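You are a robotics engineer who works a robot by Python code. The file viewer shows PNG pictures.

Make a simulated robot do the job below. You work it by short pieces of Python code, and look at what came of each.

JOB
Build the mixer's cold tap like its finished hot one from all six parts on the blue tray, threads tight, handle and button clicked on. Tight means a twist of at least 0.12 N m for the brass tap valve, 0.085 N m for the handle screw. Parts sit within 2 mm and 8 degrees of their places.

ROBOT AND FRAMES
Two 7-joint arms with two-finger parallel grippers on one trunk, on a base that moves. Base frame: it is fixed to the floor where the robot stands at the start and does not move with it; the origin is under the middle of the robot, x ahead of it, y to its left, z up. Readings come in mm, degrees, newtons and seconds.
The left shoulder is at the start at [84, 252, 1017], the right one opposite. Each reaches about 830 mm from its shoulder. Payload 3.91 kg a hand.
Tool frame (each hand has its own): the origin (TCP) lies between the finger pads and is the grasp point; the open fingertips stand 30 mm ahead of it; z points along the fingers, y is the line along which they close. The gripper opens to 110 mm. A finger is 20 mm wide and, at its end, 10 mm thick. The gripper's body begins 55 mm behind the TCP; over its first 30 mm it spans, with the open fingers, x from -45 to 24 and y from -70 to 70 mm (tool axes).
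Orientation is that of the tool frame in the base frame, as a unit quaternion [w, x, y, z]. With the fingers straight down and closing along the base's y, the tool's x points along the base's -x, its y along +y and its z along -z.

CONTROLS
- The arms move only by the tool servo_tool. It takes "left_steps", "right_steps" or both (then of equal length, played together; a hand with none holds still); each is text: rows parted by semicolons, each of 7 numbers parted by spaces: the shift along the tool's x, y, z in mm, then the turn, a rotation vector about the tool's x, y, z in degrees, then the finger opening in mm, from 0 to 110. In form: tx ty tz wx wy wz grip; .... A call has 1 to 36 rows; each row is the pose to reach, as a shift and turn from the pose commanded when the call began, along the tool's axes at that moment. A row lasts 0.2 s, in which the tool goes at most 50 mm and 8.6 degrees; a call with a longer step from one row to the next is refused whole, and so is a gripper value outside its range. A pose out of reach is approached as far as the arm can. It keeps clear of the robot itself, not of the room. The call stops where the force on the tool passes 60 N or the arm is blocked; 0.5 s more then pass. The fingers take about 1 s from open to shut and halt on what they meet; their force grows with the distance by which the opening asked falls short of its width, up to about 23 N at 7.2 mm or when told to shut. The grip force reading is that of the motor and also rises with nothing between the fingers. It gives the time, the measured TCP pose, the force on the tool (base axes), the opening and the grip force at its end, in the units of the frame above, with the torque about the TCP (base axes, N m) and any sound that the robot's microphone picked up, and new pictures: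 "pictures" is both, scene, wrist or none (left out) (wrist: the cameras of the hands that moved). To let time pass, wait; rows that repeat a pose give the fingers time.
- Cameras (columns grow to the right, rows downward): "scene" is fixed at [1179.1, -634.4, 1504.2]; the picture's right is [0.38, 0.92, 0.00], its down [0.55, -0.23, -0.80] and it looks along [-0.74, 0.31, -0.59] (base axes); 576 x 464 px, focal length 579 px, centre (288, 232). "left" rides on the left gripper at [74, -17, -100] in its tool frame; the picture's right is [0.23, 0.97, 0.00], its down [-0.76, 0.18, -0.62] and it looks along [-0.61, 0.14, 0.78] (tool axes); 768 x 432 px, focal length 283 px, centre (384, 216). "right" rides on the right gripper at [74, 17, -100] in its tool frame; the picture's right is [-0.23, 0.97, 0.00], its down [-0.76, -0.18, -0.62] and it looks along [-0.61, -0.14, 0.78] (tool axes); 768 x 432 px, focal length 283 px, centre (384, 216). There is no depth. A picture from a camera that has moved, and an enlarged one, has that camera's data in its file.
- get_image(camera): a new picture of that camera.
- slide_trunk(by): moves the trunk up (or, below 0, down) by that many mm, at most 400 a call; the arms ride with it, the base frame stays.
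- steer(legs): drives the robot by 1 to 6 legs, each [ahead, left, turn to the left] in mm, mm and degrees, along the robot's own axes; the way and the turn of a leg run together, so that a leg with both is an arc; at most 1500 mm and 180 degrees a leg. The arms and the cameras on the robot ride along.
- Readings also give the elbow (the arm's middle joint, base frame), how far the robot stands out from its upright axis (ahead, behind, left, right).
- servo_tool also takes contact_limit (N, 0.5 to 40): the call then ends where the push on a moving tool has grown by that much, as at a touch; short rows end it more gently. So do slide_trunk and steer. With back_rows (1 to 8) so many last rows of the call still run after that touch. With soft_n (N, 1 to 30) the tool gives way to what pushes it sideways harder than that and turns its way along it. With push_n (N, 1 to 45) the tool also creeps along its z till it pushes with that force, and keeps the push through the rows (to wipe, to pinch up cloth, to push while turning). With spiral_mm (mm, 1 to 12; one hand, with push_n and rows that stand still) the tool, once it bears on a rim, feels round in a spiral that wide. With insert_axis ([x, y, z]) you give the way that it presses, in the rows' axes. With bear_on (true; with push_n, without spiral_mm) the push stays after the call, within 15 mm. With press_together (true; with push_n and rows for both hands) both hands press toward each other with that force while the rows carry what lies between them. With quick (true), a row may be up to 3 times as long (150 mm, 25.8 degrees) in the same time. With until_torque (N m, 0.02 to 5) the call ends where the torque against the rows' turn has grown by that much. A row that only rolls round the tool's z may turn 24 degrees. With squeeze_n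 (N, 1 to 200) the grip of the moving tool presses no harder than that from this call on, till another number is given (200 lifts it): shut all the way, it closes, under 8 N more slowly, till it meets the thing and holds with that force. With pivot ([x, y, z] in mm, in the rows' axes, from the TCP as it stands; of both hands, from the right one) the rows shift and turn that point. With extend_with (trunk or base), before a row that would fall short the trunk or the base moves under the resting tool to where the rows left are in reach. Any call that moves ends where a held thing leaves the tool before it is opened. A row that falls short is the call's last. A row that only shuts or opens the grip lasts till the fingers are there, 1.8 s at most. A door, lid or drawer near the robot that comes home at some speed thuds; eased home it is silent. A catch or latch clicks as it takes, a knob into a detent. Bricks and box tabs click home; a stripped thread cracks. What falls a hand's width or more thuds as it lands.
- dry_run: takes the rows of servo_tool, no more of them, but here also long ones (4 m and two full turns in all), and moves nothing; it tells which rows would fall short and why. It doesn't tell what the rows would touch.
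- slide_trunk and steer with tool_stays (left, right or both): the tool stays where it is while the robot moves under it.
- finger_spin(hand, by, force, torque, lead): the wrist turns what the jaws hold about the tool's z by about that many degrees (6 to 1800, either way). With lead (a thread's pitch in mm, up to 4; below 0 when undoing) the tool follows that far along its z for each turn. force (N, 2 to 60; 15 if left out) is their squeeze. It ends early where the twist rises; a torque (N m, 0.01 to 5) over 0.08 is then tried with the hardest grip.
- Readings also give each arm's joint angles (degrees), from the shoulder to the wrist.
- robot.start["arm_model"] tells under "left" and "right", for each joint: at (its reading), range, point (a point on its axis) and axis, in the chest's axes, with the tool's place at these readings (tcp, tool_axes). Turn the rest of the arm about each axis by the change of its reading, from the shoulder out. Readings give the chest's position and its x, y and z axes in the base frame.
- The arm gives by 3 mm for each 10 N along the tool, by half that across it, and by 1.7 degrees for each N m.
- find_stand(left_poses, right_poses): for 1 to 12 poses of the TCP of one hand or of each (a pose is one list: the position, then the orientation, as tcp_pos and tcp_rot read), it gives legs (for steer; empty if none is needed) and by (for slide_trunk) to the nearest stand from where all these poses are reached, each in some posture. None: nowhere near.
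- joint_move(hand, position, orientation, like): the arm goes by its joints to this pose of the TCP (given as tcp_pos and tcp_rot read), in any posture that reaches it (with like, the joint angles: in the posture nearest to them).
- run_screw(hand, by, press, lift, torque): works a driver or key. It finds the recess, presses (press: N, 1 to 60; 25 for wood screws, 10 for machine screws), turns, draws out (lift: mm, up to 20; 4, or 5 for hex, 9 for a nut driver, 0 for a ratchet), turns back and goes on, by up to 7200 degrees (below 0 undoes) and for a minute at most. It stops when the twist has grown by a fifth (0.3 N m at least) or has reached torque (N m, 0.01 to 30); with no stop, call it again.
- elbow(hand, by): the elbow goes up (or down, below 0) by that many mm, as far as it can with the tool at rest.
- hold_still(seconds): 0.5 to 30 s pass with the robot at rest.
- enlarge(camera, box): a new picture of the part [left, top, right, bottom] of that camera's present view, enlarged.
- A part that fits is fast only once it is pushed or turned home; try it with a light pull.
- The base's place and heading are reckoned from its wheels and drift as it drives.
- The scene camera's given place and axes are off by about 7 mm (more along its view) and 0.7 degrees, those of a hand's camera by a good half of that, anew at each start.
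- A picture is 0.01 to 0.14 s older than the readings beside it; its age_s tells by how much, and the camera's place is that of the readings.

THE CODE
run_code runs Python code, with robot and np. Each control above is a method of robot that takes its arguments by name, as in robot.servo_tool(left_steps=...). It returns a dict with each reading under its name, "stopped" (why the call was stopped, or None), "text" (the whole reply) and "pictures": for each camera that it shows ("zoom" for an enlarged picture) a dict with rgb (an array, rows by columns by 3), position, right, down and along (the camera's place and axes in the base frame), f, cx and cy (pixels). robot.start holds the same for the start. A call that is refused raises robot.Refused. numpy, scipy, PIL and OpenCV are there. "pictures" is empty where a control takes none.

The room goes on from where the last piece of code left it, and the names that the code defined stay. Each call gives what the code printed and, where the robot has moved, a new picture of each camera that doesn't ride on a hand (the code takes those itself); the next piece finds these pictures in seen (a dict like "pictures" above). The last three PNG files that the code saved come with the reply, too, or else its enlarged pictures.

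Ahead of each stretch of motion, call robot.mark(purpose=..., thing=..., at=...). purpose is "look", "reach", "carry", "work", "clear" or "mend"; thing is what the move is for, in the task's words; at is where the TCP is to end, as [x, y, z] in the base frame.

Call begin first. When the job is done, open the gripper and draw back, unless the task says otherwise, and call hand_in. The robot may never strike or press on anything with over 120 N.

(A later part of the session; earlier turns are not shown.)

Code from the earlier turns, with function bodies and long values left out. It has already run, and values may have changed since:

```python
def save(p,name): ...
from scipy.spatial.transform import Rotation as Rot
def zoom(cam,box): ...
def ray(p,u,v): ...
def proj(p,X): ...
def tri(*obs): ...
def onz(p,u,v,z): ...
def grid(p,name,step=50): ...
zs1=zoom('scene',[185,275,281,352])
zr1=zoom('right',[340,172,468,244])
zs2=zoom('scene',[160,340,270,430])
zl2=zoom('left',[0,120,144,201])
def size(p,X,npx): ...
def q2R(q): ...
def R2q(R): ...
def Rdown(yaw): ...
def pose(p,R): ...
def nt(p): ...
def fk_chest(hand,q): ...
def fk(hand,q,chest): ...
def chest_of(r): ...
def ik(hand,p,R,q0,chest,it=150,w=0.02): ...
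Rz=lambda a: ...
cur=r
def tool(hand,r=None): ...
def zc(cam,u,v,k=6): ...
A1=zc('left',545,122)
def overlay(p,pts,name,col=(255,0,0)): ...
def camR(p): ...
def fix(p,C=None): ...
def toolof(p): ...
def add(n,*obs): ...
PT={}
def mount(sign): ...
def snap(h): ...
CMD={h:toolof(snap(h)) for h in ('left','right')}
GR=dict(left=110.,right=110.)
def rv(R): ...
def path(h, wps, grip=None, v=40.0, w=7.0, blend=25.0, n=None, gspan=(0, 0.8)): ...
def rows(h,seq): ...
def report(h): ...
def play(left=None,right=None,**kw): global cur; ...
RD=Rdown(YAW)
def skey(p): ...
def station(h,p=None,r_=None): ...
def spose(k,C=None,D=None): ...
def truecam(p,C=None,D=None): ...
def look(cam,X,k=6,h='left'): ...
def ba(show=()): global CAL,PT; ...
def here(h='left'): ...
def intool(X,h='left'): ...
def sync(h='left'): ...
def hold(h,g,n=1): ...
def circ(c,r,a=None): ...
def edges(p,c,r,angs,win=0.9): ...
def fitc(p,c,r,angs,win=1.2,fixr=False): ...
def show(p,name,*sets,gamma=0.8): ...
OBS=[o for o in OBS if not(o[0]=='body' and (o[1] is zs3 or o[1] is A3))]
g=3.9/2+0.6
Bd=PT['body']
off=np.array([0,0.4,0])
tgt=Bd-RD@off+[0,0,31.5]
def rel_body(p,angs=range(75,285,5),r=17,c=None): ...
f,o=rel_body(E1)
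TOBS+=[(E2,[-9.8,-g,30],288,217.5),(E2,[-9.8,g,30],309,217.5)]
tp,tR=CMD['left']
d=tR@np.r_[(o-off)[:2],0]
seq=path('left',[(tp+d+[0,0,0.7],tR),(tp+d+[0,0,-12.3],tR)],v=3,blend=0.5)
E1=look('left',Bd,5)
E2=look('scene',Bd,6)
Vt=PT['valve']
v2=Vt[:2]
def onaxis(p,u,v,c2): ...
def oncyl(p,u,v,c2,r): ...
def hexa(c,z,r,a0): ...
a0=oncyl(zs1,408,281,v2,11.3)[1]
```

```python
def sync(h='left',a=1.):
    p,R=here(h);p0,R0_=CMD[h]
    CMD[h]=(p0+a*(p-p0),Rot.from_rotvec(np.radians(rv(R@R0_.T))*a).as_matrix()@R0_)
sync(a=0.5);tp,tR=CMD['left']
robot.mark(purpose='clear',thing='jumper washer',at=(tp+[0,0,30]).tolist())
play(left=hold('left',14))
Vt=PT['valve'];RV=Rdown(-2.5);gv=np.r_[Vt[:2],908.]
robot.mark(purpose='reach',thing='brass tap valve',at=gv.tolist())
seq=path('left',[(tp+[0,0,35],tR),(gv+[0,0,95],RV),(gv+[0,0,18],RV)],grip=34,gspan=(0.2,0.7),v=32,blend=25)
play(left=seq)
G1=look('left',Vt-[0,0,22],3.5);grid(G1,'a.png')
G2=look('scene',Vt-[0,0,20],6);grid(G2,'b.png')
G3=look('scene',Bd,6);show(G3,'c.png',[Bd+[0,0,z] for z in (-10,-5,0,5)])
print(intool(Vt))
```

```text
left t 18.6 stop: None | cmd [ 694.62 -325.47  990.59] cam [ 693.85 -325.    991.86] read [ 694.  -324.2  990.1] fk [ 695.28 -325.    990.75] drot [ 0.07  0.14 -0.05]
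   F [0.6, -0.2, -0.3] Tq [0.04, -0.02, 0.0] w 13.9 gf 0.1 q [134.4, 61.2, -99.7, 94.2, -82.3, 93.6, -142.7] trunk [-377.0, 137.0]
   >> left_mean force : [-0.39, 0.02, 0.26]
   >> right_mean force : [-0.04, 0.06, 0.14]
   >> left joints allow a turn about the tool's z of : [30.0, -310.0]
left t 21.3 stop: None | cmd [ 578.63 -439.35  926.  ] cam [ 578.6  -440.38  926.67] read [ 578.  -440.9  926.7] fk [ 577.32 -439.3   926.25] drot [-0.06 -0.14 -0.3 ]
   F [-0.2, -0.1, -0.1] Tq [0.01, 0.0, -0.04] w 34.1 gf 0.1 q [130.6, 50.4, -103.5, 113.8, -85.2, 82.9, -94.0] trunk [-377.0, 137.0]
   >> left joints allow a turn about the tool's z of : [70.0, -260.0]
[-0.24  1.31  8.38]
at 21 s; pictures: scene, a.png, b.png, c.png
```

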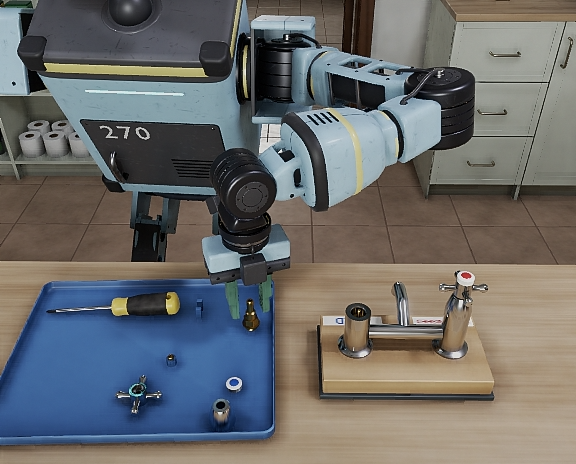

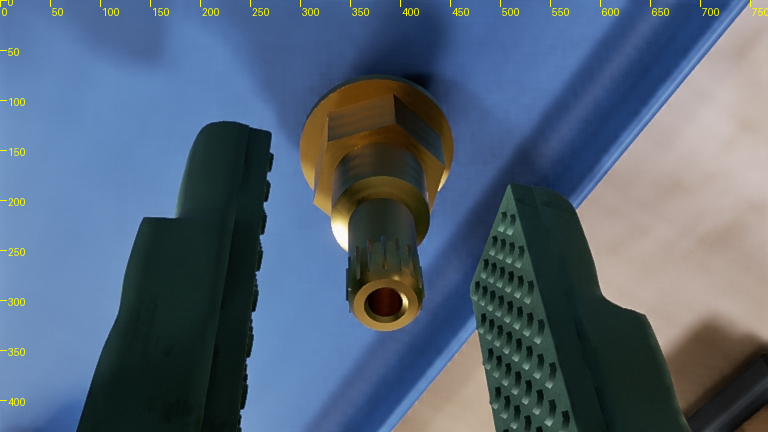

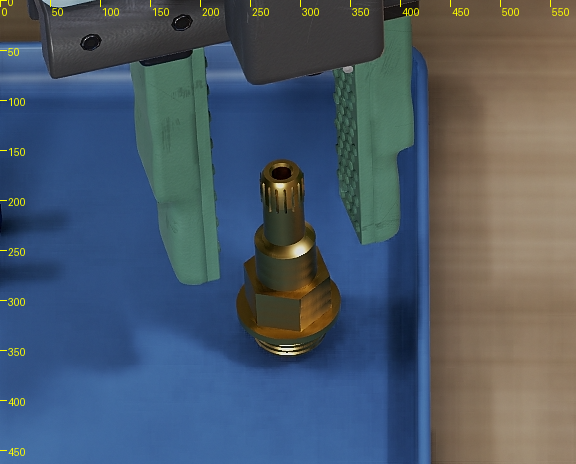

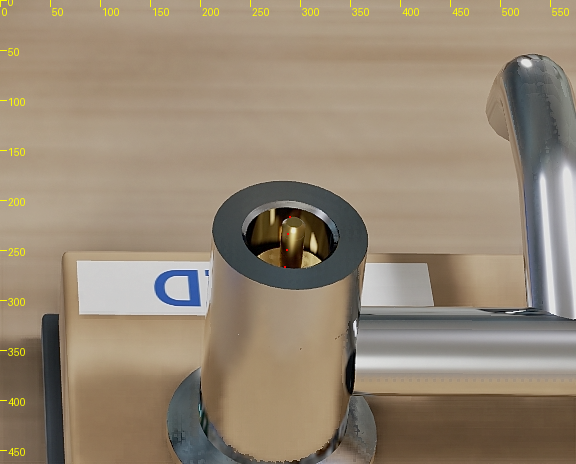

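```python
g=34.1/2+0.6
add('valve',(G1,385.7,303.5))
TOBS+=[(G1,[9.8,-g,30],271.5,130),(G1,[9.8,g,30],510,183),(G1,[-9.8,g,30],470,289),(G2,[-9.8,-g,30],220,280),(G2,[-9.8,g,30],362,245)]
ba(['valve','body']);Vt=PT['valve'];Bd=PT['body']
print(here()[0],CMD['left'][0],intool(Vt),intool(np.r_[Vt[:2],880]))
gv=np.r_[Vt[:2],908.]
play(left=path('left',[(gv,RV)],grip=27,v=9))
G4=look('left',Vt-[0,0,22],3.5);G5=look('scene',Vt-[0,0,25],6)
show(G4,'a.png',hexa(Vt,885.7,11.3,-2.5),circ(np.r_[Vt[:2],874.7],13),circ(Vt,4));grid(G5,'b.png')
print(intool(Vt),intool(np.r_[Vt[:2],880]),proj(fix(G4),Vt))
```

```text
cost 85.3 112
left [-4.7   0.25 -0.21 -0.05  0.12  0.18] [0.27 0.35 0.26 0.13 0.1  0.08]
right [-2.1   0.23  2.47 -0.04 -0.1   0.02] [1.62 1.53 1.33 0.19 0.19 0.18]
scene [-6.13  2.31 10.54  0.09 -0.09  0.07] [2.24 1.95 1.6  0.13 0.13 0.12]
ep0 [-6.47  3.54  1.04] [1.81 1.85 0.17]
valve [ 578.94 -439.32  918.35] [0.29 0.26 0.31]
body [ 694.11 -325.96  959.2 ] [0.33 0.32 0.36]
  res body left 0 [-0.03  0.7 ]
  res tool left 1 [-0.03 -0.79]
  res tool left 1 [ 0.04 -0.67]
  res tool scene 1 [ 0.65 -0.07]
[ 578.12 -440.27  926.81] [ 578.63 -439.35  926.  ] [-0.75  0.99  8.47] [-0.63  0.99 46.82]
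left t 22.6 stop: None | cmd [ 578.94 -439.32  908.  ] cam [ 578.57 -439.33  906.65] read [ 577.1 -439.   906.6] fk [ 577.52 -438.54  905.76] drot [ 0.01 -0.19 -0.27]
   F [0.4, 0.0, 0.3] Tq [0.02, 0.0, 0.03] w 26.9 gf 0.0 q [128.3, 50.4, -104.3, 113.8, -87.6, 81.1, -93.8] trunk [-377.0, 137.0]
   >> left joints allow a turn about the tool's z of : [70.0, -260.0]
[ -1.17  -0.11 -11.72] [-0.99 -0.08 26.63] [388.8 322.6]
at 23 s; pictures: scene, a.png, b.png
```

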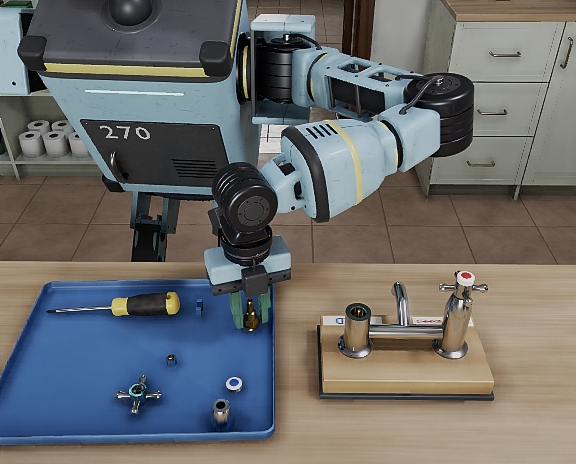

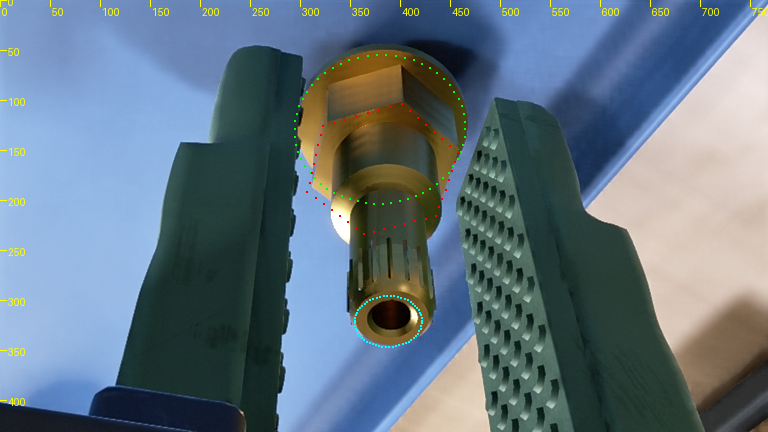

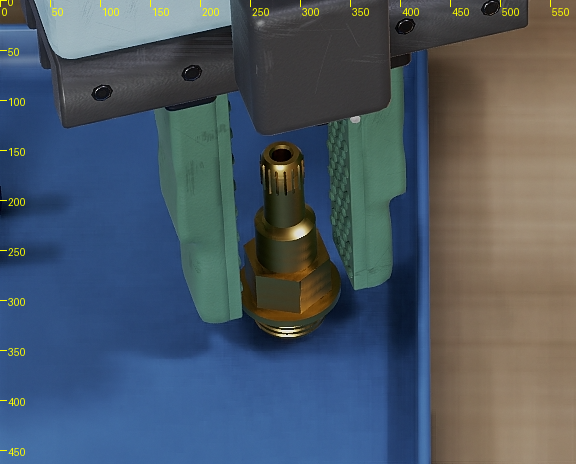

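```python
g=26.9/2+0.6
add('valve',(G4,390.3,318.5))
TOBS+=[(G4,[9.8,-g,30],302.5,54),(G4,[9.8,g,30],495.5,96),(G4,[-9.8,g,30],456,206),(G5,[-9.8,-g,30],242,319),(G5,[-9.8,g,30],355,290.5)]
ba(['valve','body']);Vt=PT['valve'];Bd=PT['body']
o=intool(np.r_[Vt[:2],880]);print(here()[0],CMD['left'][0],intool(Vt),o)
if np.abs(o[:2]).max()<0.8:
    vbot=intool(np.r_[Vt[:2],864.5])[2];print('valve bottom in tool z',vbot)
    play(left=hold('left',0),squeeze_n=200)
    RV2=Rdown(158);hov=Bd+[0,0,vbot+14]
    robot.mark(purpose='carry',thing='brass tap valve',at=(Bd+[0,0,vbot]).tolist())
    p0=CMD['left'][0]
    seq=path('left',[(p0+[0,0,25],RV),(p0+[10,10,115],Rdown(35)),(hov+[0,0,25],Rdown(150)),(hov+[0,0,8],RV2)],w=8.3,blend=40)
    seq+=[(hov+[0,0,dz],RV2,0) for dz in (5,2.5,0)]
    print(len(seq),robot.dry_run(left_steps=rows('left',seq))['text'])
    play(left=seq)
    H1=look('left',Bd+[0,0,30],3);grid(H1,'a.png')
    H2=look('scene',Bd+[0,0,25],6);grid(H2,'b.png')
```

```text
cost 101.7 124
left [-4.71  0.35 -0.07 -0.01  0.12  0.18] [0.26 0.33 0.26 0.13 0.1  0.08]
right [-2.01  0.2   2.58 -0.03 -0.1   0.03] [1.62 1.52 1.33 0.19 0.19 0.18]
scene [-5.95  2.72 11.06  0.12 -0.1   0.09] [2.23 1.92 1.59 0.12 0.13 0.12]
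ep0 [-6.44  3.34  1.05] [1.8  1.84 0.17]
valve [ 578.8  -439.34  918.37] [0.26 0.23 0.28]
body [ 694.   -326.01  959.19] [0.32 0.31 0.35]
  res body left 0 [-0.05  0.76]
  res tool left 1 [ 0.  -0.8]
  res tool left 1 [ 0.07 -0.68]
  res tool scene 1 [ 0.66 -0.06]
[ 578.39 -439.23  906.51] [ 578.94 -439.32  908.  ] [ -0.47  -0.1  -11.85] [-0.29 -0.07 26.51]
valve bottom in tool z 42.01460832315171
left t 23.2 stop: None | cmd [ 578.94 -439.32  908.  ] cam [ 578.59 -439.37  906.55] read [ 577.1 -439.1  906.5] fk [ 577.52 -438.54  905.71] drot [-0.01 -0.19 -0.28]
   F [-0.3, 0.2, -0.3] Tq [-0.01, 0.0, 0.0] w 19.0 gf 22.3 q [128.3, 50.4, -104.3, 113.8, -87.6, 81.1, -93.8] trunk [-377.0, 137.0]
   >> left_mean force : [-0.32, 0.12, -0.01]
   >> right_mean force : [0.2, 0.0, -0.11]
   >> left joints allow a turn about the tool's z of : [70.0, -260.0]
26 every row is in reach
left t 28.9 stop: None | cmd [ 694.   -326.01 1015.2 ] cam [ 691.61 -326.06 1015.32] read [ 692.3 -326.1 1014.7] fk [ 693.48 -326.74 1012.87] drot [ 0.33 -0.03 -0.25]
   F [-0.3, -0.2, -1.5] Tq [-0.03, -0.01, 0.04] w 18.9 gf 23.0 q [143.6, 59.7, -108.4, 93.6, -77.8, 92.7, 36.5] trunk [-377.0, 137.0]
   >> left joints allow a turn about the tool's z of : [210.0, -140.0]
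at 29 s; pictures: scene, a.png, b.png
```

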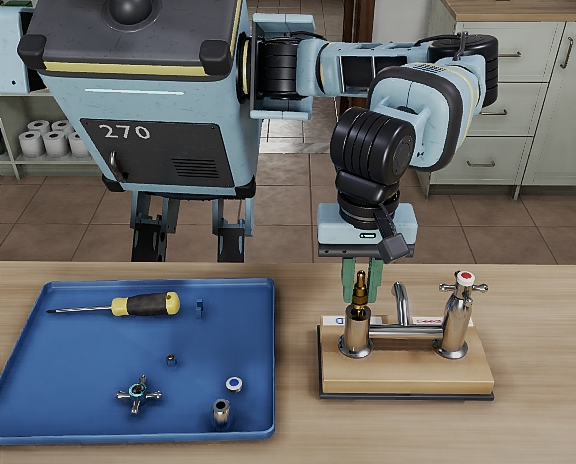

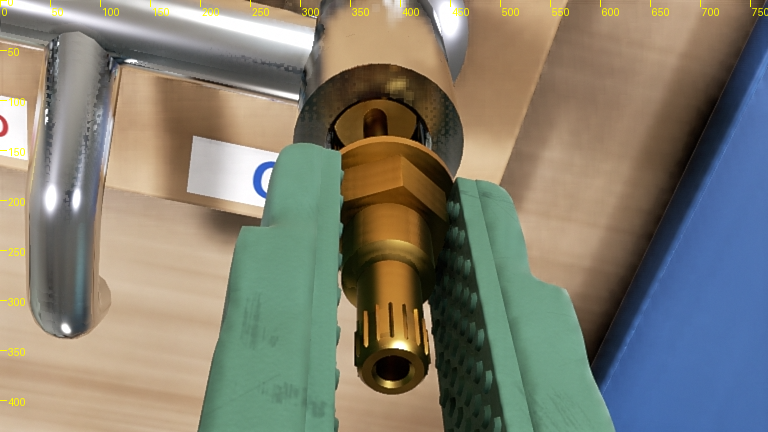

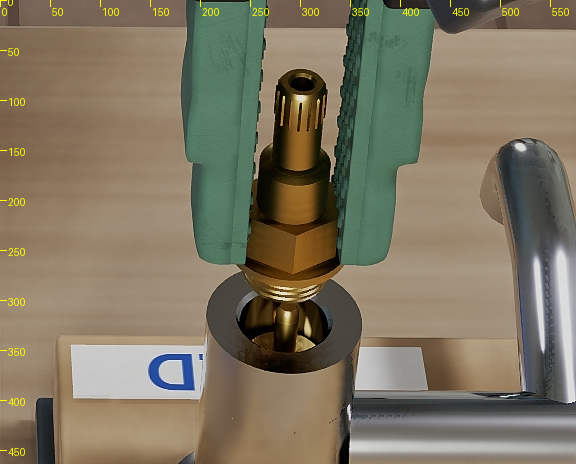

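```python
f=fitc(H1,Bd,17,range(-85,86,4),1.8,fixr=True);print(f)
add('body',(H1,*f[2]))
g=18.9/2+0.6
TOBS+=[(H2,[9.8,g,30],246,265),(H2,[9.8,-g,30],335,265),(H1,[9.8,-g,30],341,150.5),(H1,[9.8,g,30],457,177)]
add('vheld',(H1,393,369),(H2,302,82))
ba(['body','vheld']);Bd=PT['body']
print(here()[0],rv(here()[1]@RV2.T),CMD['left'][0],intool(Bd),intool(PT['vheld']))
tp,tR=here()
c=lambda z:tp+tR@[-0.3,0,z]
show(H1,'a.png',circ(Bd,17),circ(c(31.8),13),circ(c(-11.85),4))
show(H2,'b.png',circ(Bd,17),circ(c(31.8),13),circ(c(-11.85),4),circ(c(42),8.5))
```

```text
(array([ 692.17, -325.3 ,  959.19]), np.float64(17.0), array([378.31, 147.79]), 0.02741055921867641, 43)
cost 120.5 135
left [-4.78  0.37 -0.08 -0.    0.15  0.17] [0.26 0.32 0.25 0.12 0.09 0.08]
right [-1.87  0.26  2.6  -0.04 -0.08 -0.  ] [1.61 1.52 1.33 0.19 0.19 0.18]
scene [-5.73  1.85 11.16  0.08 -0.1   0.04] [2.21 1.77 1.53 0.11 0.13 0.12]
ep0 [-6.65  3.12  1.05] [1.77 1.83 0.17]
body [ 693.64 -325.86  959.46] [0.28 0.27 0.33]
vheld [ 693.99 -326.71 1027.73] [0.78 0.38 0.81]
  res body left 0 [-0.08  0.75]
  res tool left 1 [-0.  -0.8]
  res tool left 1 [ 0.07 -0.68]
  res tool scene 1 [ 0.66 -0.01]
  res tool scene 1 [-0.65 -0.23]
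  res tool scene 1 [ 0.53 -0.09]
[ 692.82 -326.5  1014.38] [ 0.21 -0.08 -0.25] [ 694.   -326.01 1015.2 ] [ 0.52 -0.69 54.92] [  1.16  -0.3  -13.35]
at 29 s; pictures: a.png, b.png
```

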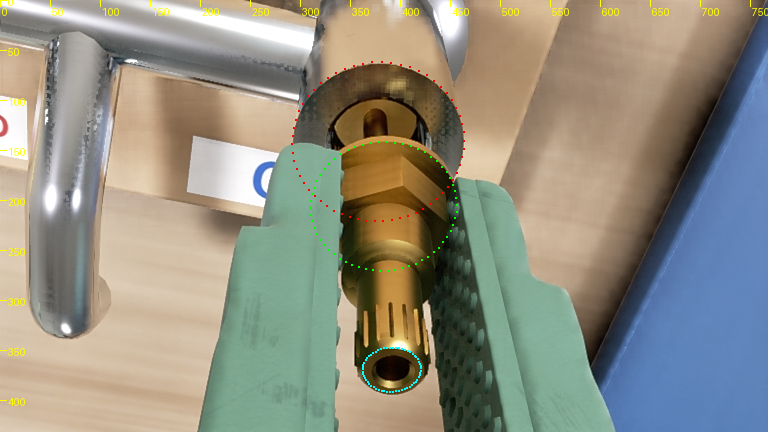

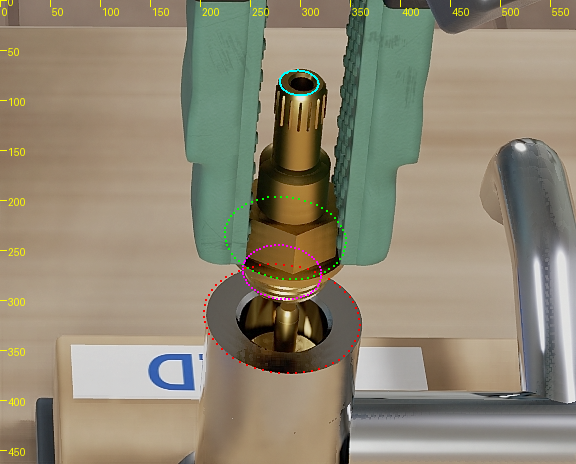

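```python
tgt=np.array([694.1,-325.6,Bd[2]+vbot-5])
seq=path('left',[(np.r_[tgt[:2],1010],RV2),(tgt,RV2)],v=3,blend=1)
keep=CMD['left']
play(left=seq,contact_limit=4)
H1=look('left',Bd+[0,0,20],3);grid(H1,'a.png')
H2=look('scene',Bd+[0,0,20],6);show(H2,'b.png',[Bd+[0,0,z] for z in range(0,60,5)])
print(rel_body(H1,range(-70,71,4)))
```

```text
left t 31.1 stop: stopped in row 9 (left hand): the force on the tool changed by as much as was asked; the commanded pose now lies on the row's line, as far along as the tool got | cmd [ 693.52 -324.97 1000.73] cam [ 693.52 -324.97 1000.73] read [ 692.3 -326.2  999.6] fk [ 693.53 -326.2   998.22] drot [0. 0. 0.]
   F [-0.5, 0.2, 0.1] Tq [0.01, -0.02, -0.02] w 18.9 gf 22.9 q [142.0, 60.3, -108.5, 94.4, -78.8, 91.0, 36.6] trunk [-377.0, 137.0]
   >> left joints allow a turn about the tool's z of : [210.0, -130.0]
   >> stopped in row 9 (left hand) : the force on the tool changed by as much as was asked; the commanded pose now lies on the row's line, as far along as the tool got
((array([ 693.1 , -325.61,  959.46]), np.float64(17.0), array([380.92, 160.17]), 0.027044953509342662, 36), array([ 0.13,  0.11, 40.71]))
at 31 s; pictures: scene, a.png, b.png
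```

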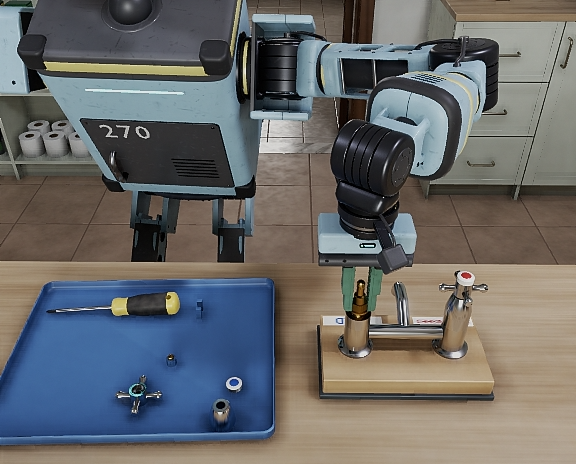

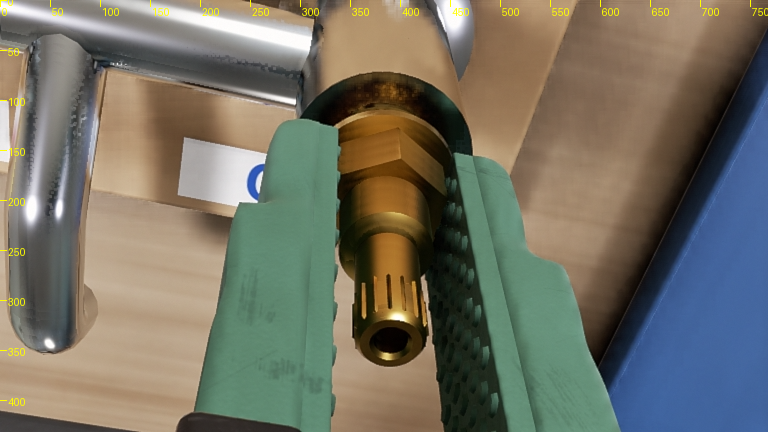

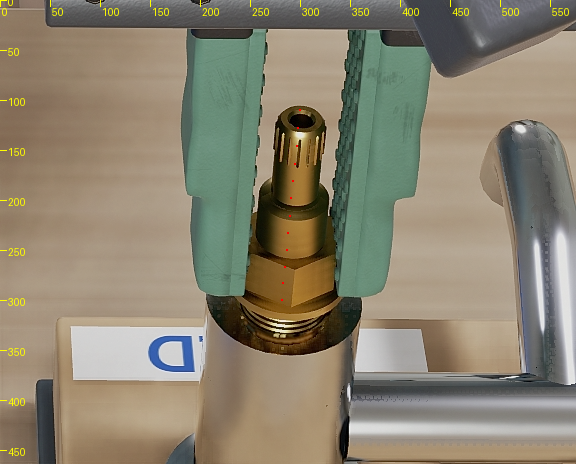

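```python
sync()
robot.mark(purpose='work',thing='brass tap valve',at=(CMD['left'][0]-[0,0,6.5]).tolist())
tp,tR=CMD['left']
seq=[(tp,tR@Rz(a),0) for a in (6,20,40,60,80,100,120,140,160,174,180)]
play(left=seq,push_n=4,until_torque=0.25)
print(cur['text'][-700:])
H1=look('left',Bd+[0,0,20],3);grid(H1,'a.png')
H3=look('scene',Bd+[0,0,20],6);show(H3,'b.png',[Bd+[0,0,z] for z in range(0,60,5)])
print(rel_body(H1,range(110,251,4)))
```

```text
left t 34.0 stop: None | cmd [ 694.58 -324.64  999.88] cam [ 694.58 -324.64  999.88] read [ 693.3 -325.7 1000. ] fk [ 693.95 -325.87  997.45] drot [0. 0. 0.]
   F [2.2, -2.4, 2.8] Tq [-0.1, -0.05, 0.03] w 18.9 gf 22.7 q [130.7, 61.7, -93.1, 94.6, -83.9, 96.4, -142.8] trunk [-377.0, 137.0]
   >> left joints allow a turn about the tool's z of : [30.0, -310.0]
7, -93.1, 94.6, -83.9, 96.4, -142.8]
left_elbow: [510.4, -72.8, 1149.7]
right_tcp_pos: [146.4, -1019.0, 1142.3]
right_tcp_rot: [0.0, 0.229, 0.973, 0.001]
right_contact_force: [-0.3, 0.1, -0.5]
right_ft_torque: [-0.02, 0.04, 0.0]
right_width: 110.0
right_grip_force: 0.1
right_joint angles: [45.4, 110.1, 8.3, 110.0, 117.9, -105.9, 22.6]
right_elbow: [-142.8, -973.6, 1236.7]
left joints allow a turn about the tool's z of: [30.0, -310.0]
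trunk travel left (down, up): [-377.0, 137.0]
robot x, y, heading: [48.6, -437.7, -26.5]
stands out: [573.0, 299.0, 598.0, 638.0]
chest position: [99.0, -464.0, 1120.7]
chest axes: [[0.7843, -0.3904, -0.4821], [0.4458, 0.8951, 0.0003], [0.4314, -0.2152, 0.8761]]
((array([ 694.28, -325.17,  959.46]), np.float64(17.0), array([387.38, 161.56]), 0.02002790827421741, 35), array([-0.01,  0.23, 40.48]))
at 34 s; pictures: scene, a.png, b.png
```

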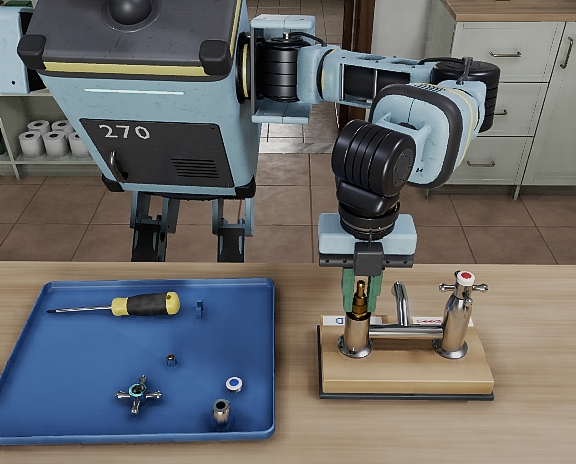

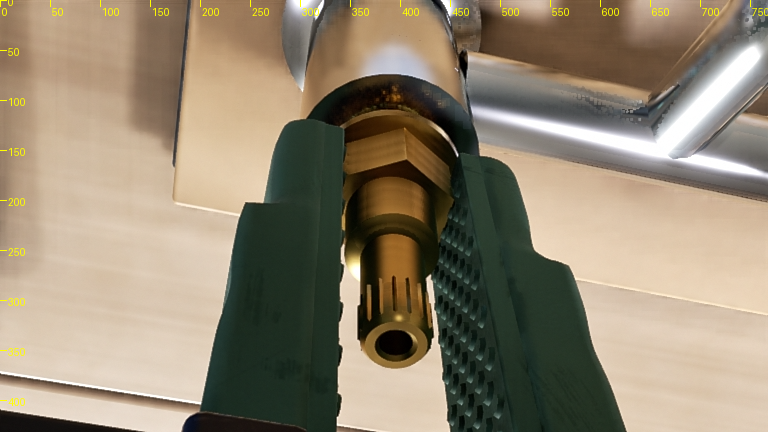

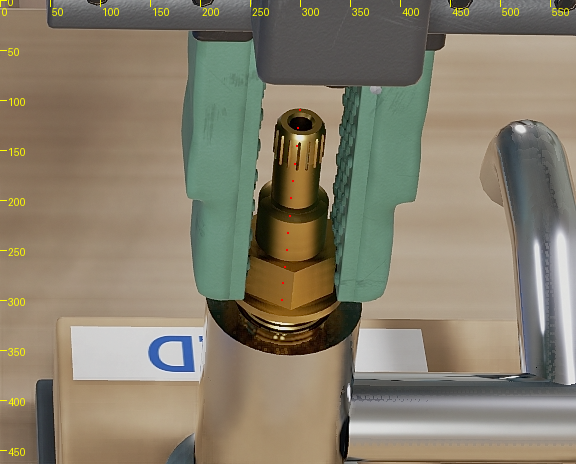

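```python
cur=robot.finger_spin(hand='left',by=1800,force=15,torque=0.2,lead=1.5)
sync();GR['left']=cur['left_width'];report('left')
H1=look('left',Bd+[0,0,20],3);grid(H1,'a.png')
H4=look('scene',Bd+[0,0,20],6);show(H4,'b.png',[Bd+[0,0,z] for z in range(0,60,5)],circ(Bd,17))
def yawof(R): return np.degrees(np.arctan2(-R[1,0],-R[0,0]))
print(yawof(CMD['left'][1]))
```

```text
left t 89.0 stop: the twist at the wrist rose to the torque asked for | cmd [ 693.55 -324.64  996.26] cam [ 693.4  -323.48  997.21] read [ 693.7 -325.8  995.3] fk [ 693.88 -325.66  993.27] drot [-0.01 -0.01  0.01]
   F [0.1, 0.5, -0.5] Tq [-0.01, 0.03, 0.0] w 30.0 gf 0.1 q [100.1, 56.5, -50.9, 94.7, -99.3, 113.5, -84.6] trunk [-377.0, 137.0]
   >> left_mean force : [0.1, -0.07, 0.42]
   >> right_mean force : [0.25, 0.04, 0.24]
   >> fingers rolled : 1233.0
   >> strokes : 9
36.26081123391131
at 89 s; pictures: scene, a.png, b.png
```

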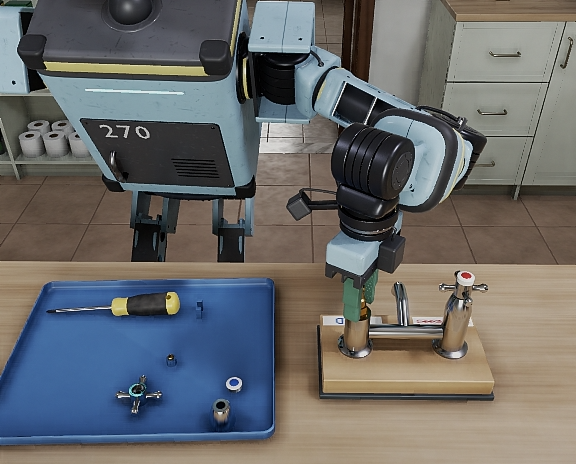

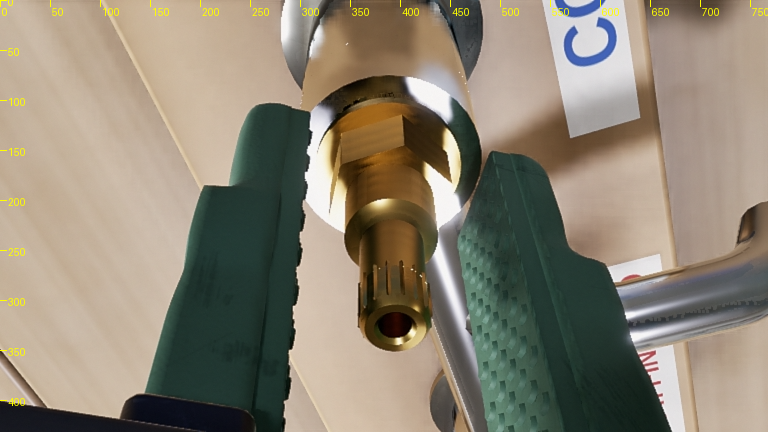

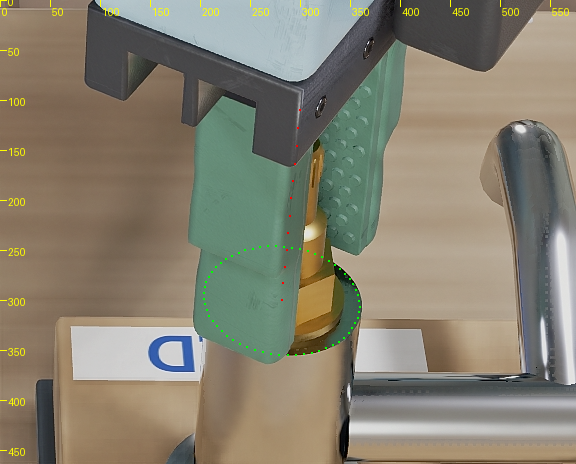

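```python
print(cur['left_elbow'],cur['chest position'])
Sh=PT['shroud'];print(Sh)
gs=np.r_[Sh[:2],899.]
tp,tR=CMD['left'];tR=Rdown(yawof(tR))
seq=path('left',[(tp+[0,0,68],tR),(gs+[0,0,115],RD),(gs+[0,0,28],RD)],grip=48,gspan=(0.2,0.7),v=32,blend=18)
print(len(seq),robot.dry_run(left_steps=rows('left',seq))['text'])
q=cur['left_joint angles']
for p_,R_,g_ in seq+[(gs,RD,0)]:
    q,e1,e2,el=ik('left',p_,R_,q,chest_of(cur),it=30,w=0);print(p_.round(),q.round(),round(e1,1),el.round())
z=look('scene',Sh-[0,0,15],6);show(z,'a.png',circ(Sh,10),circ(np.r_[Sh[:2],864.5],17),circ(np.r_[Sh[:2],876],17))
show(zl2,'b.png',circ(Sh,10),circ(np.r_[Sh[:2],864.5],17),circ(np.r_[Sh[:2],876],17))
```

```text
[523.3, -96.5, 1064.5] [99.0, -463.5, 1120.7]
[ 720.74 -525.92  894.55]
16 every row is in reach
[ 694. -325. 1006.] [102.  56. -51.  94. -99. 115. -85.] 0.0 [ 524.  -99. 1069.]
[ 694. -325. 1028.] [108.  57. -56.  93. -95. 115. -84.] 0.3 [ 526.  -99. 1089.]
[ 694. -326. 1056.] [116.  57. -63.  91. -91. 115. -84.] 0.5 [ 528. -101. 1116.]
[ 696. -343. 1060.] [118.  54. -64.  89. -91. 115. -88.] 0.1 [ 534. -114. 1120.]
[ 699. -366. 1054.] [118.  51. -65.  87. -92. 114. -94.] 0.0 [ 541. -132. 1119.]
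[ 702. -389. 1048.] [118.  48. -66.  85. -93. 113. -99.] 0.0 [ 547. -150. 1118.]
[ 705. -411. 1043.] [ 118.   44.  -67.   83.  -94.  112. -105.] 0.0 [ 552. -169. 1118.]
[ 708. -434. 1037.] [ 118.   41.  -67.   80.  -95.  111. -111.] 0.0 [ 556. -189. 1117.]
[ 711. -457. 1031.] [ 118.   37.  -68.   77.  -96.  110. -118.] 0.0 [ 559. -210. 1117.]
[ 715. -480. 1025.] [ 118.   34.  -69.   73.  -97.  109. -125.] 0.0 [ 561. -231. 1118.]
[ 718. -503. 1020.] [ 118.   30.  -70.   69.  -98.  108. -132.] 0.0 [ 561. -253. 1119.]
[ 720. -522. 1010.] [ 118.   27.  -71.   65.  -99.  106. -139.] 0.0 [ 560. -272. 1118.]
[ 721. -526.  984.] [ 116.   27.  -72.   65. -100.  104. -139.] 0.0 [ 560. -272. 1104.]
[ 721. -526.  954.] [ 113.   27.  -73.   66. -101.  101. -138.] 0.0 [ 560. -268. 1089.]
[ 721. -526.  934.] [ 111.   28.  -73.   67. -101.   99. -138.] 0.0 [ 559. -267. 1080.]
[ 721. -526.  927.] [ 111.   28.  -73.   67. -102.   99. -138.] 0.0 [ 559. -266. 1076.]
[ 721. -526.  899.] [ 108.   28.  -74.   67. -103.   96. -139.] 0.0 [ 557. -266. 1063.]
at 89 s; pictures: scene, a.png, b.png
```

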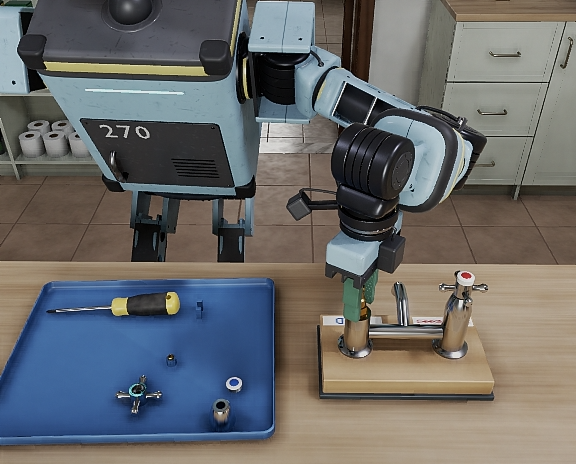

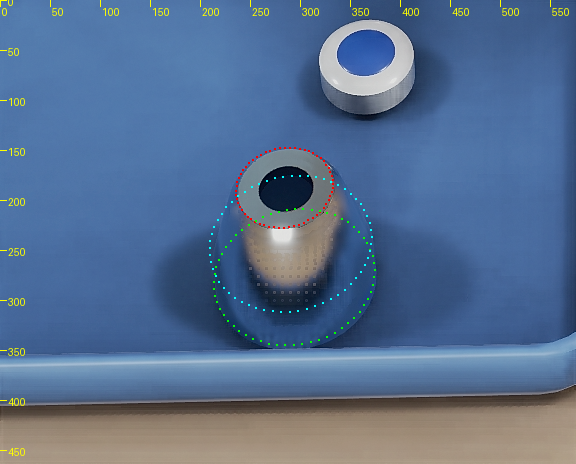

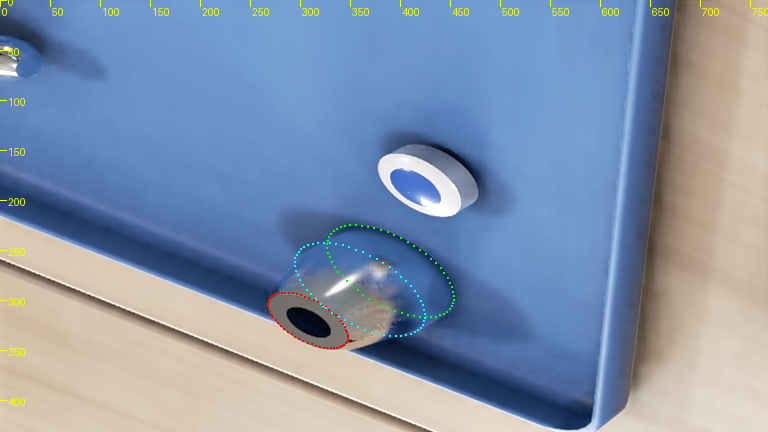

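```python
f=fitc(H1,Bd,17,range(170,310,4),1.8,fixr=True);print(f)
add('body',(H1,*f[2]));add('vtop',(H1,395.5,324.5))
robot.mark(purpose='reach',thing='shroud',at=gs.tolist())
play(left=seq)
I1=look('left',Sh-[0,0,12],3.5);grid(I1,'a.png')
I2=look('scene',Sh-[0,0,5],6);grid(I2,'b.png')
I3=look('scene',Bd+[0,0,20],6);show(I3,'c.png',[Bd+[0,0,z] for z in range(0,60,5)],circ(Bd,17),circ(Bd,13))
print(intool(Sh),cur['left_elbow'])
```

```text
(array([ 693.88, -324.27,  959.46]), np.float64(17.0), array([387.97, 163.86]), 0.047067868974059124, 35)
left t 92.5 stop: None | cmd [ 720.74 -525.92  927.  ] cam [ 718.33 -526.99  927.28] read [ 718.8 -527.6  925.8] fk [ 718.58 -528.54  926.34] drot [ 0.01  0.32 -0.07]
   F [0.5, 0.5, 0.0] Tq [0.01, -0.01, 0.03] w 47.8 gf 0.0 q [115.6, 28.3, -83.5, 66.5, -94.4, 93.7, -137.5] trunk [-377.0, 137.0]
   >> left joints allow a turn about the tool's z of : [30.0, -310.0]
[-1.69  2.11 31.98] [558.1, -263.2, 1100.8]
at 93 s; pictures: scene, a.png, b.png, c.png
```

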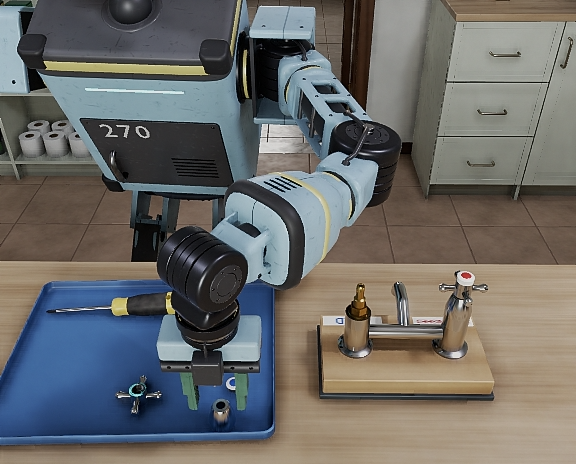

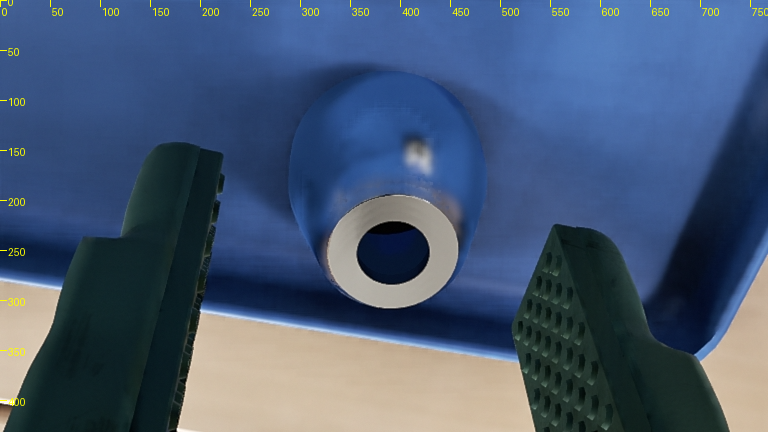

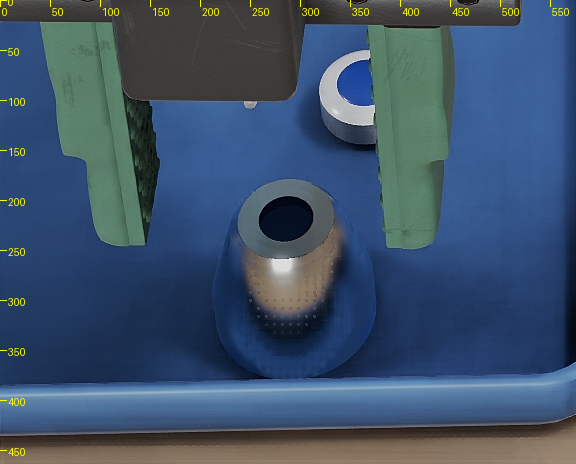

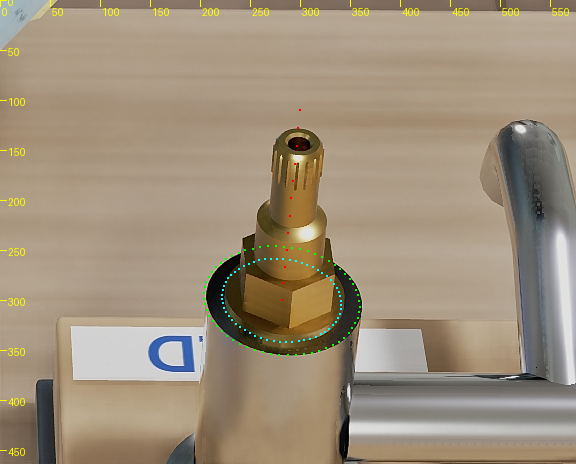

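```python
f=fitc(I1,onz(fix(I1),393,252,Sh[2]),10,range(0,360,6));print(f)
f2=fitc(I2,Sh,5.6,range(0,360,6));print(f2)
OBS=[o for o in OBS if not(o[0]=='shroud' and o[1] is zs2)]
add('shroud',(I1,*f[2]),(I2,*f2[2]));add('vtop',(I3,298.5,142))
g=47.8/2+0.6
TOBS+=[(I2,[-9.8,-g,30],145,246),(I2,[-9.8,g,30],385.5,248)]
ba(['shroud','body','vtop']);Sh=PT['shroud'];Bd=PT['body']
print(here()[0],rv(here()[1]@RD.T),intool(Sh))
sync(a=0.6)
gs=np.r_[Sh[:2],899.]
play(left=path('left',[(gs+[0,0,16],RD),(gs,RD)],grip=42,v=10,blend=6))
I1=look('left',Sh-[0,0,12],3);grid(I1,'a.png')
I2=look('scene',Sh-[0,0,12],6);grid(I2,'b.png')
f=fitc(I1,Sh,10,range(0,360,6),1.8);print(f,intool(f[0]),intool(np.r_[f[0][:2],870]))
```

```text
(array([ 721.14, -524.95,  894.55]), np.float64(10.00341270925491), array([392.95, 253.82]), 0.032504003962060324, 60)
(array([ 721.07, -525.77,  894.55]), np.float64(5.644180963476702), array([286.14, 218.73]), 0.024739166293876735, 60)
cost 131.2 144
left [-4.81  0.28 -0.11 -0.04  0.16  0.15] [0.25 0.3  0.25 0.11 0.09 0.08]
right [-1.85  0.32  2.85 -0.06 -0.07  0.02] [1.6  1.52 1.3  0.19 0.19 0.18]
scene [-5.32  2.23 11.35  0.09 -0.12  0.06] [2.16 1.68 1.39 0.11 0.12 0.11]
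ep0 [-7.72  2.28  1.14] [1.54 1.74 0.16]
shroud [ 721.06 -525.47  894.7 ] [0.35 0.32 0.4 ]
body [ 693.57 -325.55  959.63] [0.24 0.24 0.31]
vtop [ 693.33 -325.32 1005.37] [0.31 0.33 0.39]
  res body left 0 [-0.14  0.84]
  res tool left 1 [-0.01 -0.8 ]
  res tool left 1 [ 0.06 -0.68]
  res tool scene 1 [0.5  0.09]
  res tool scene 1 [0.69 0.01]
  res tool scene 1 [-0.66 -0.23]
  res tool scene 1 [ 0.54 -0.08]
[ 718.66 -527.81  926.41] [0.08 0.32 0.02] [-1.53  3.1  31.7 ]
left t 93.8 stop: None | cmd [ 721.06 -525.47  899.  ] cam [ 721.43 -525.48  899.11] read [ 722.2 -525.5  899.6] fk [ 721.3  -526.81  898.88] drot [-0.11 -0.14 -0.12]
   F [-0.6, -0.9, 1.3] Tq [-0.04, 0.0, 0.01] w 43.3 gf 0.0 q [113.2, 28.5, -84.2, 66.2, -95.8, 90.8, -138.1] trunk [-377.0, 137.0]
   >> left joints allow a turn about the tool's z of : [30.0, -310.0]
(array([ 720.8 , -525.42,  894.7 ]), np.float64(9.978522052124063), array([385.7 , 257.06]), 0.037567230874731905, 60) [ 0.98 -0.31  4.65] [ 1.07 -0.31 29.35]
at 94 s; pictures: scene, a.png, b.png
```

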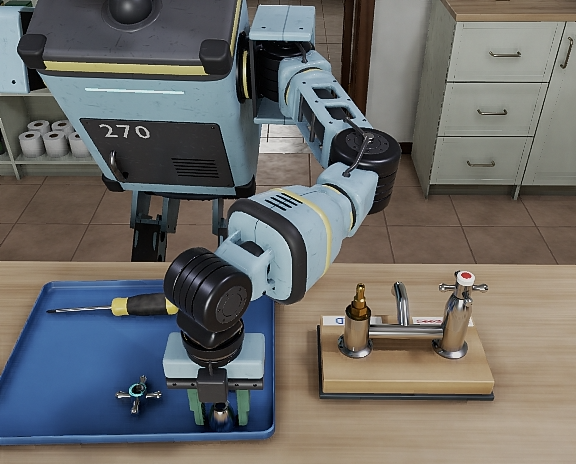

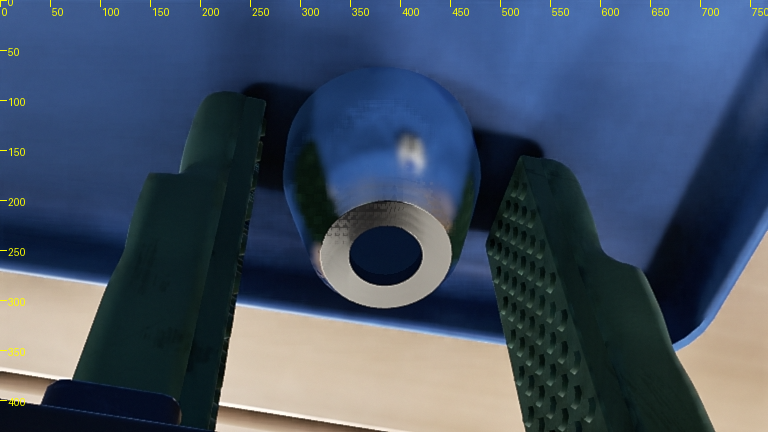

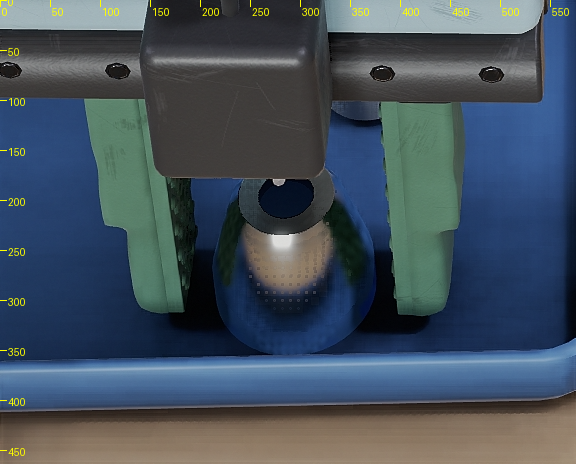

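```python
add('shroud',(I1,*f[2]));g=43.3/2+0.6
TOBS+=[(I2,[-9.8,-g,30],183,313.5),(I2,[-9.8,g,30],398,315)]
play(left=hold('left',0),squeeze_n=15)
robot.mark(purpose='carry',thing='shroud',at=(Bd+[0,0,35]).tolist())
ax=np.r_[(Bd[:2]+PT['vtop'][:2])/2,0]
p0=CMD['left'][0];c=ax-RD@[0.7,0,0]
seq=path('left',[(np.r_[p0[:2],1035],RD),(c+[0,0,1082],RD),(c+[0,0,1036],RD)],blend=45,v=36)
seq+=[(c+[0,0,z],RD,0) for z in (1030,1025,1022)]
print(np.array([s[0] for s in seq]).round())
if 28<cur['left_width']<36:
    play(left=seq)
    J1=look('left',Bd+[0,0,30],3);grid(J1,'a.png')
    J2=look('scene',Bd+[0,0,30],6);grid(J2,'b.png')
    print(rel_body(J1,range(110,251,4)))
```

```text
left t 94.7 stop: None | cmd [ 721.06 -525.47  899.  ] cam [ 721.35 -525.37  898.93] read [ 722.1 -525.4  899.4] fk [ 722.1  -525.77  898.78] drot [-0.12 -0.16 -0.11]
   F [-0.2, -0.7, -0.2] Tq [0.0, 0.01, 0.03] w 33.2 gf 13.7 q [113.2, 28.6, -84.2, 66.2, -95.9, 90.8, -138.1] trunk [-377.0, 137.0]
   >> left_mean force : [0.07, -0.12, 0.11]
   >> right_mean force : [0.06, -0.15, -0.1]
   >> left joints allow a turn about the tool's z of : [30.0, -310.0]
[[ 721. -525.  910.]
 [ 721. -525.  936.]
 [ 721. -525.  972.]
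 [ 721. -524. 1006.]
 [ 719. -510. 1031.]
 [ 715. -483. 1045.]
 [ 711. -449. 1053.]
 [ 706. -415. 1061.]
 [ 701. -380. 1069.]
 [ 697. -346. 1077.]
 [ 694. -326. 1066.]
 [ 694. -326. 1045.]
 [ 694. -326. 1036.]
 [ 694. -326. 1030.]
 [ 694. -326. 1025.]
 [ 694. -326. 1022.]]
left t 98.2 stop: None | cmd [ 694.1 -325.7 1022. ] cam [ 695.22 -326.03 1022.78] read [ 694.8 -326.6 1021.5] fk [ 694.8  -327.67 1021.59] drot [-0.08 -0.2  -0.12]
   F [0.6, 0.0, 0.3] Tq [0.01, 0.01, -0.03] w 33.2 gf 13.3 q [125.7, 60.4, -82.7, 92.9, -85.9, 102.9, -142.4] trunk [-377.0, 137.0]
   >> left joints allow a turn about the tool's z of : [30.0, -310.0]
((array([ 693.62, -325.74,  959.63]), np.float64(17.0), array([379.48, 143.86]), 0.0248075474755467, 36), array([ 1.74, -0.01, 62.51]))
at 98 s; pictures: scene, a.png, b.png
```

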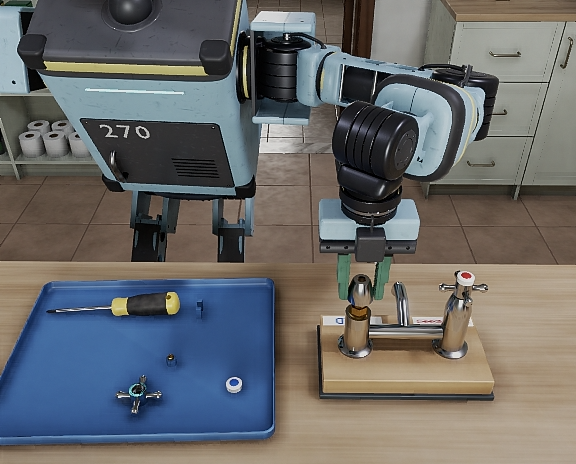

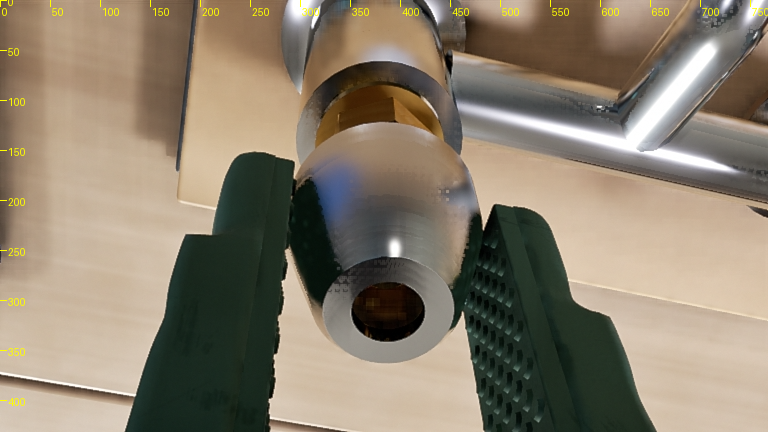

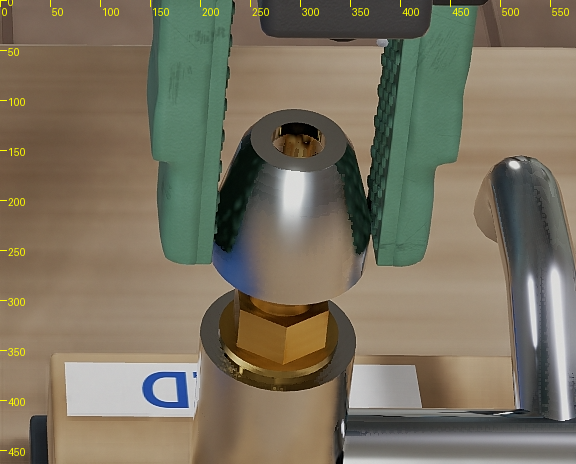

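```python
tp,tR=here()
c0=tp+tR@[0.7,0,4.6]
fa=fitc(J1,c0,10,range(0,360,6),1.5);fb=fitc(J2,c0,10,range(0,360,6),1.5);print(fa,fb)
add('shheld',(J1,*fa[2]),(J2,*fb[2]));add('body',(J1,*rel_body(J1,range(110,251,4))[0][2]))
g=33.2/2+0.6;TOBS+=[(J2,[-9.8,-g,30],211,264.5),(J2,[-9.8,g,30],374,266)]
ba(['shheld','body','vtop']);Bd=PT['body']
d=(PT['vtop']+Bd)/2-PT['shheld'];d[2]=0;print(d,intool(PT['shheld']),here()[0])
p0=CMD['left'][0]
if np.linalg.norm(d)<2.5:
    seq=path('left',[(p0+d-[0,0,3],RD),(np.r_[(p0+d)[:2],992],RD)],v=4,blend=1)
    play(left=seq,contact_limit=4)
    J1=look('left',Bd+[0,0,20],3);grid(J1,'a.png')
    J2=look('scene',Bd+[0,0,20],6);grid(J2,'b.png')
```

```text
(array([ 694.34, -325.87, 1017.54]), np.float64(9.937625391348798), array([388.43, 312.74]), 0.038152748425238414, 60) (array([ 695.05, -325.66, 1017.54]), np.float64(9.990233137565738), array([298.58, 140.17]), 0.04659183507783915, 56)
cost 135.5 157
left [-4.81  0.3  -0.11 -0.03  0.16  0.15] [0.25 0.28 0.25 0.11 0.09 0.07]
right [-1.73  0.28  2.84 -0.06 -0.06  0.01] [1.59 1.52 1.29 0.18 0.19 0.18]
scene [-5.45  1.84 11.75  0.07 -0.1   0.04] [2.14 1.62 1.3  0.1  0.12 0.11]
ep0 [-7.47  2.35  1.12] [1.45 1.7  0.15]
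shheld [ 694.53 -325.64 1017.22] [0.32 0.28 0.36]
body [ 693.51 -325.62  959.74] [0.22 0.21 0.29]
vtop [ 693.26 -325.42 1005.49] [0.3  0.31 0.38]
  res body left 0 [-0.17  0.84]
  res tool left 1 [-0.02 -0.8 ]
  res tool left 1 [ 0.06 -0.68]
  res tool scene 1 [0.53 0.11]
  res tool scene 1 [0.72 0.03]
  res tool scene 1 [-0.64 -0.22]
  res tool scene 1 [ 0.56 -0.07]
[-1.15  0.12  0.  ] [0.82 0.23 4.56] [ 695.19 -326.16 1021.78]
left t 100.8 stop: stopped in row 10 (left hand): the force on the tool changed by as much as was asked; the commanded pose now lies on the row's line, as far along as the tool got | cmd [ 694.56 -325.23  994.08] cam [ 694.56 -325.23  994.08] read [ 693.1 -324.8  994.8] fk [ 694.17 -326.34  995.21] drot [0. 0. 0.]
   F [0.0, -0.5, -0.6] Tq [-0.05, 0.03, 0.02] w 33.2 gf 13.0 q [122.8, 61.5, -83.2, 94.5, -87.4, 99.8, -142.1] trunk [-377.0, 137.0]
   >> left joints allow a turn about the tool's z of : [30.0, -310.0]
   >> stopped in row 10 (left hand) : the force on the tool changed by as much as was asked; the commanded pose now lies on the row's line, as far along as the tool got
at 101 s; pictures: scene, a.png, b.png
```

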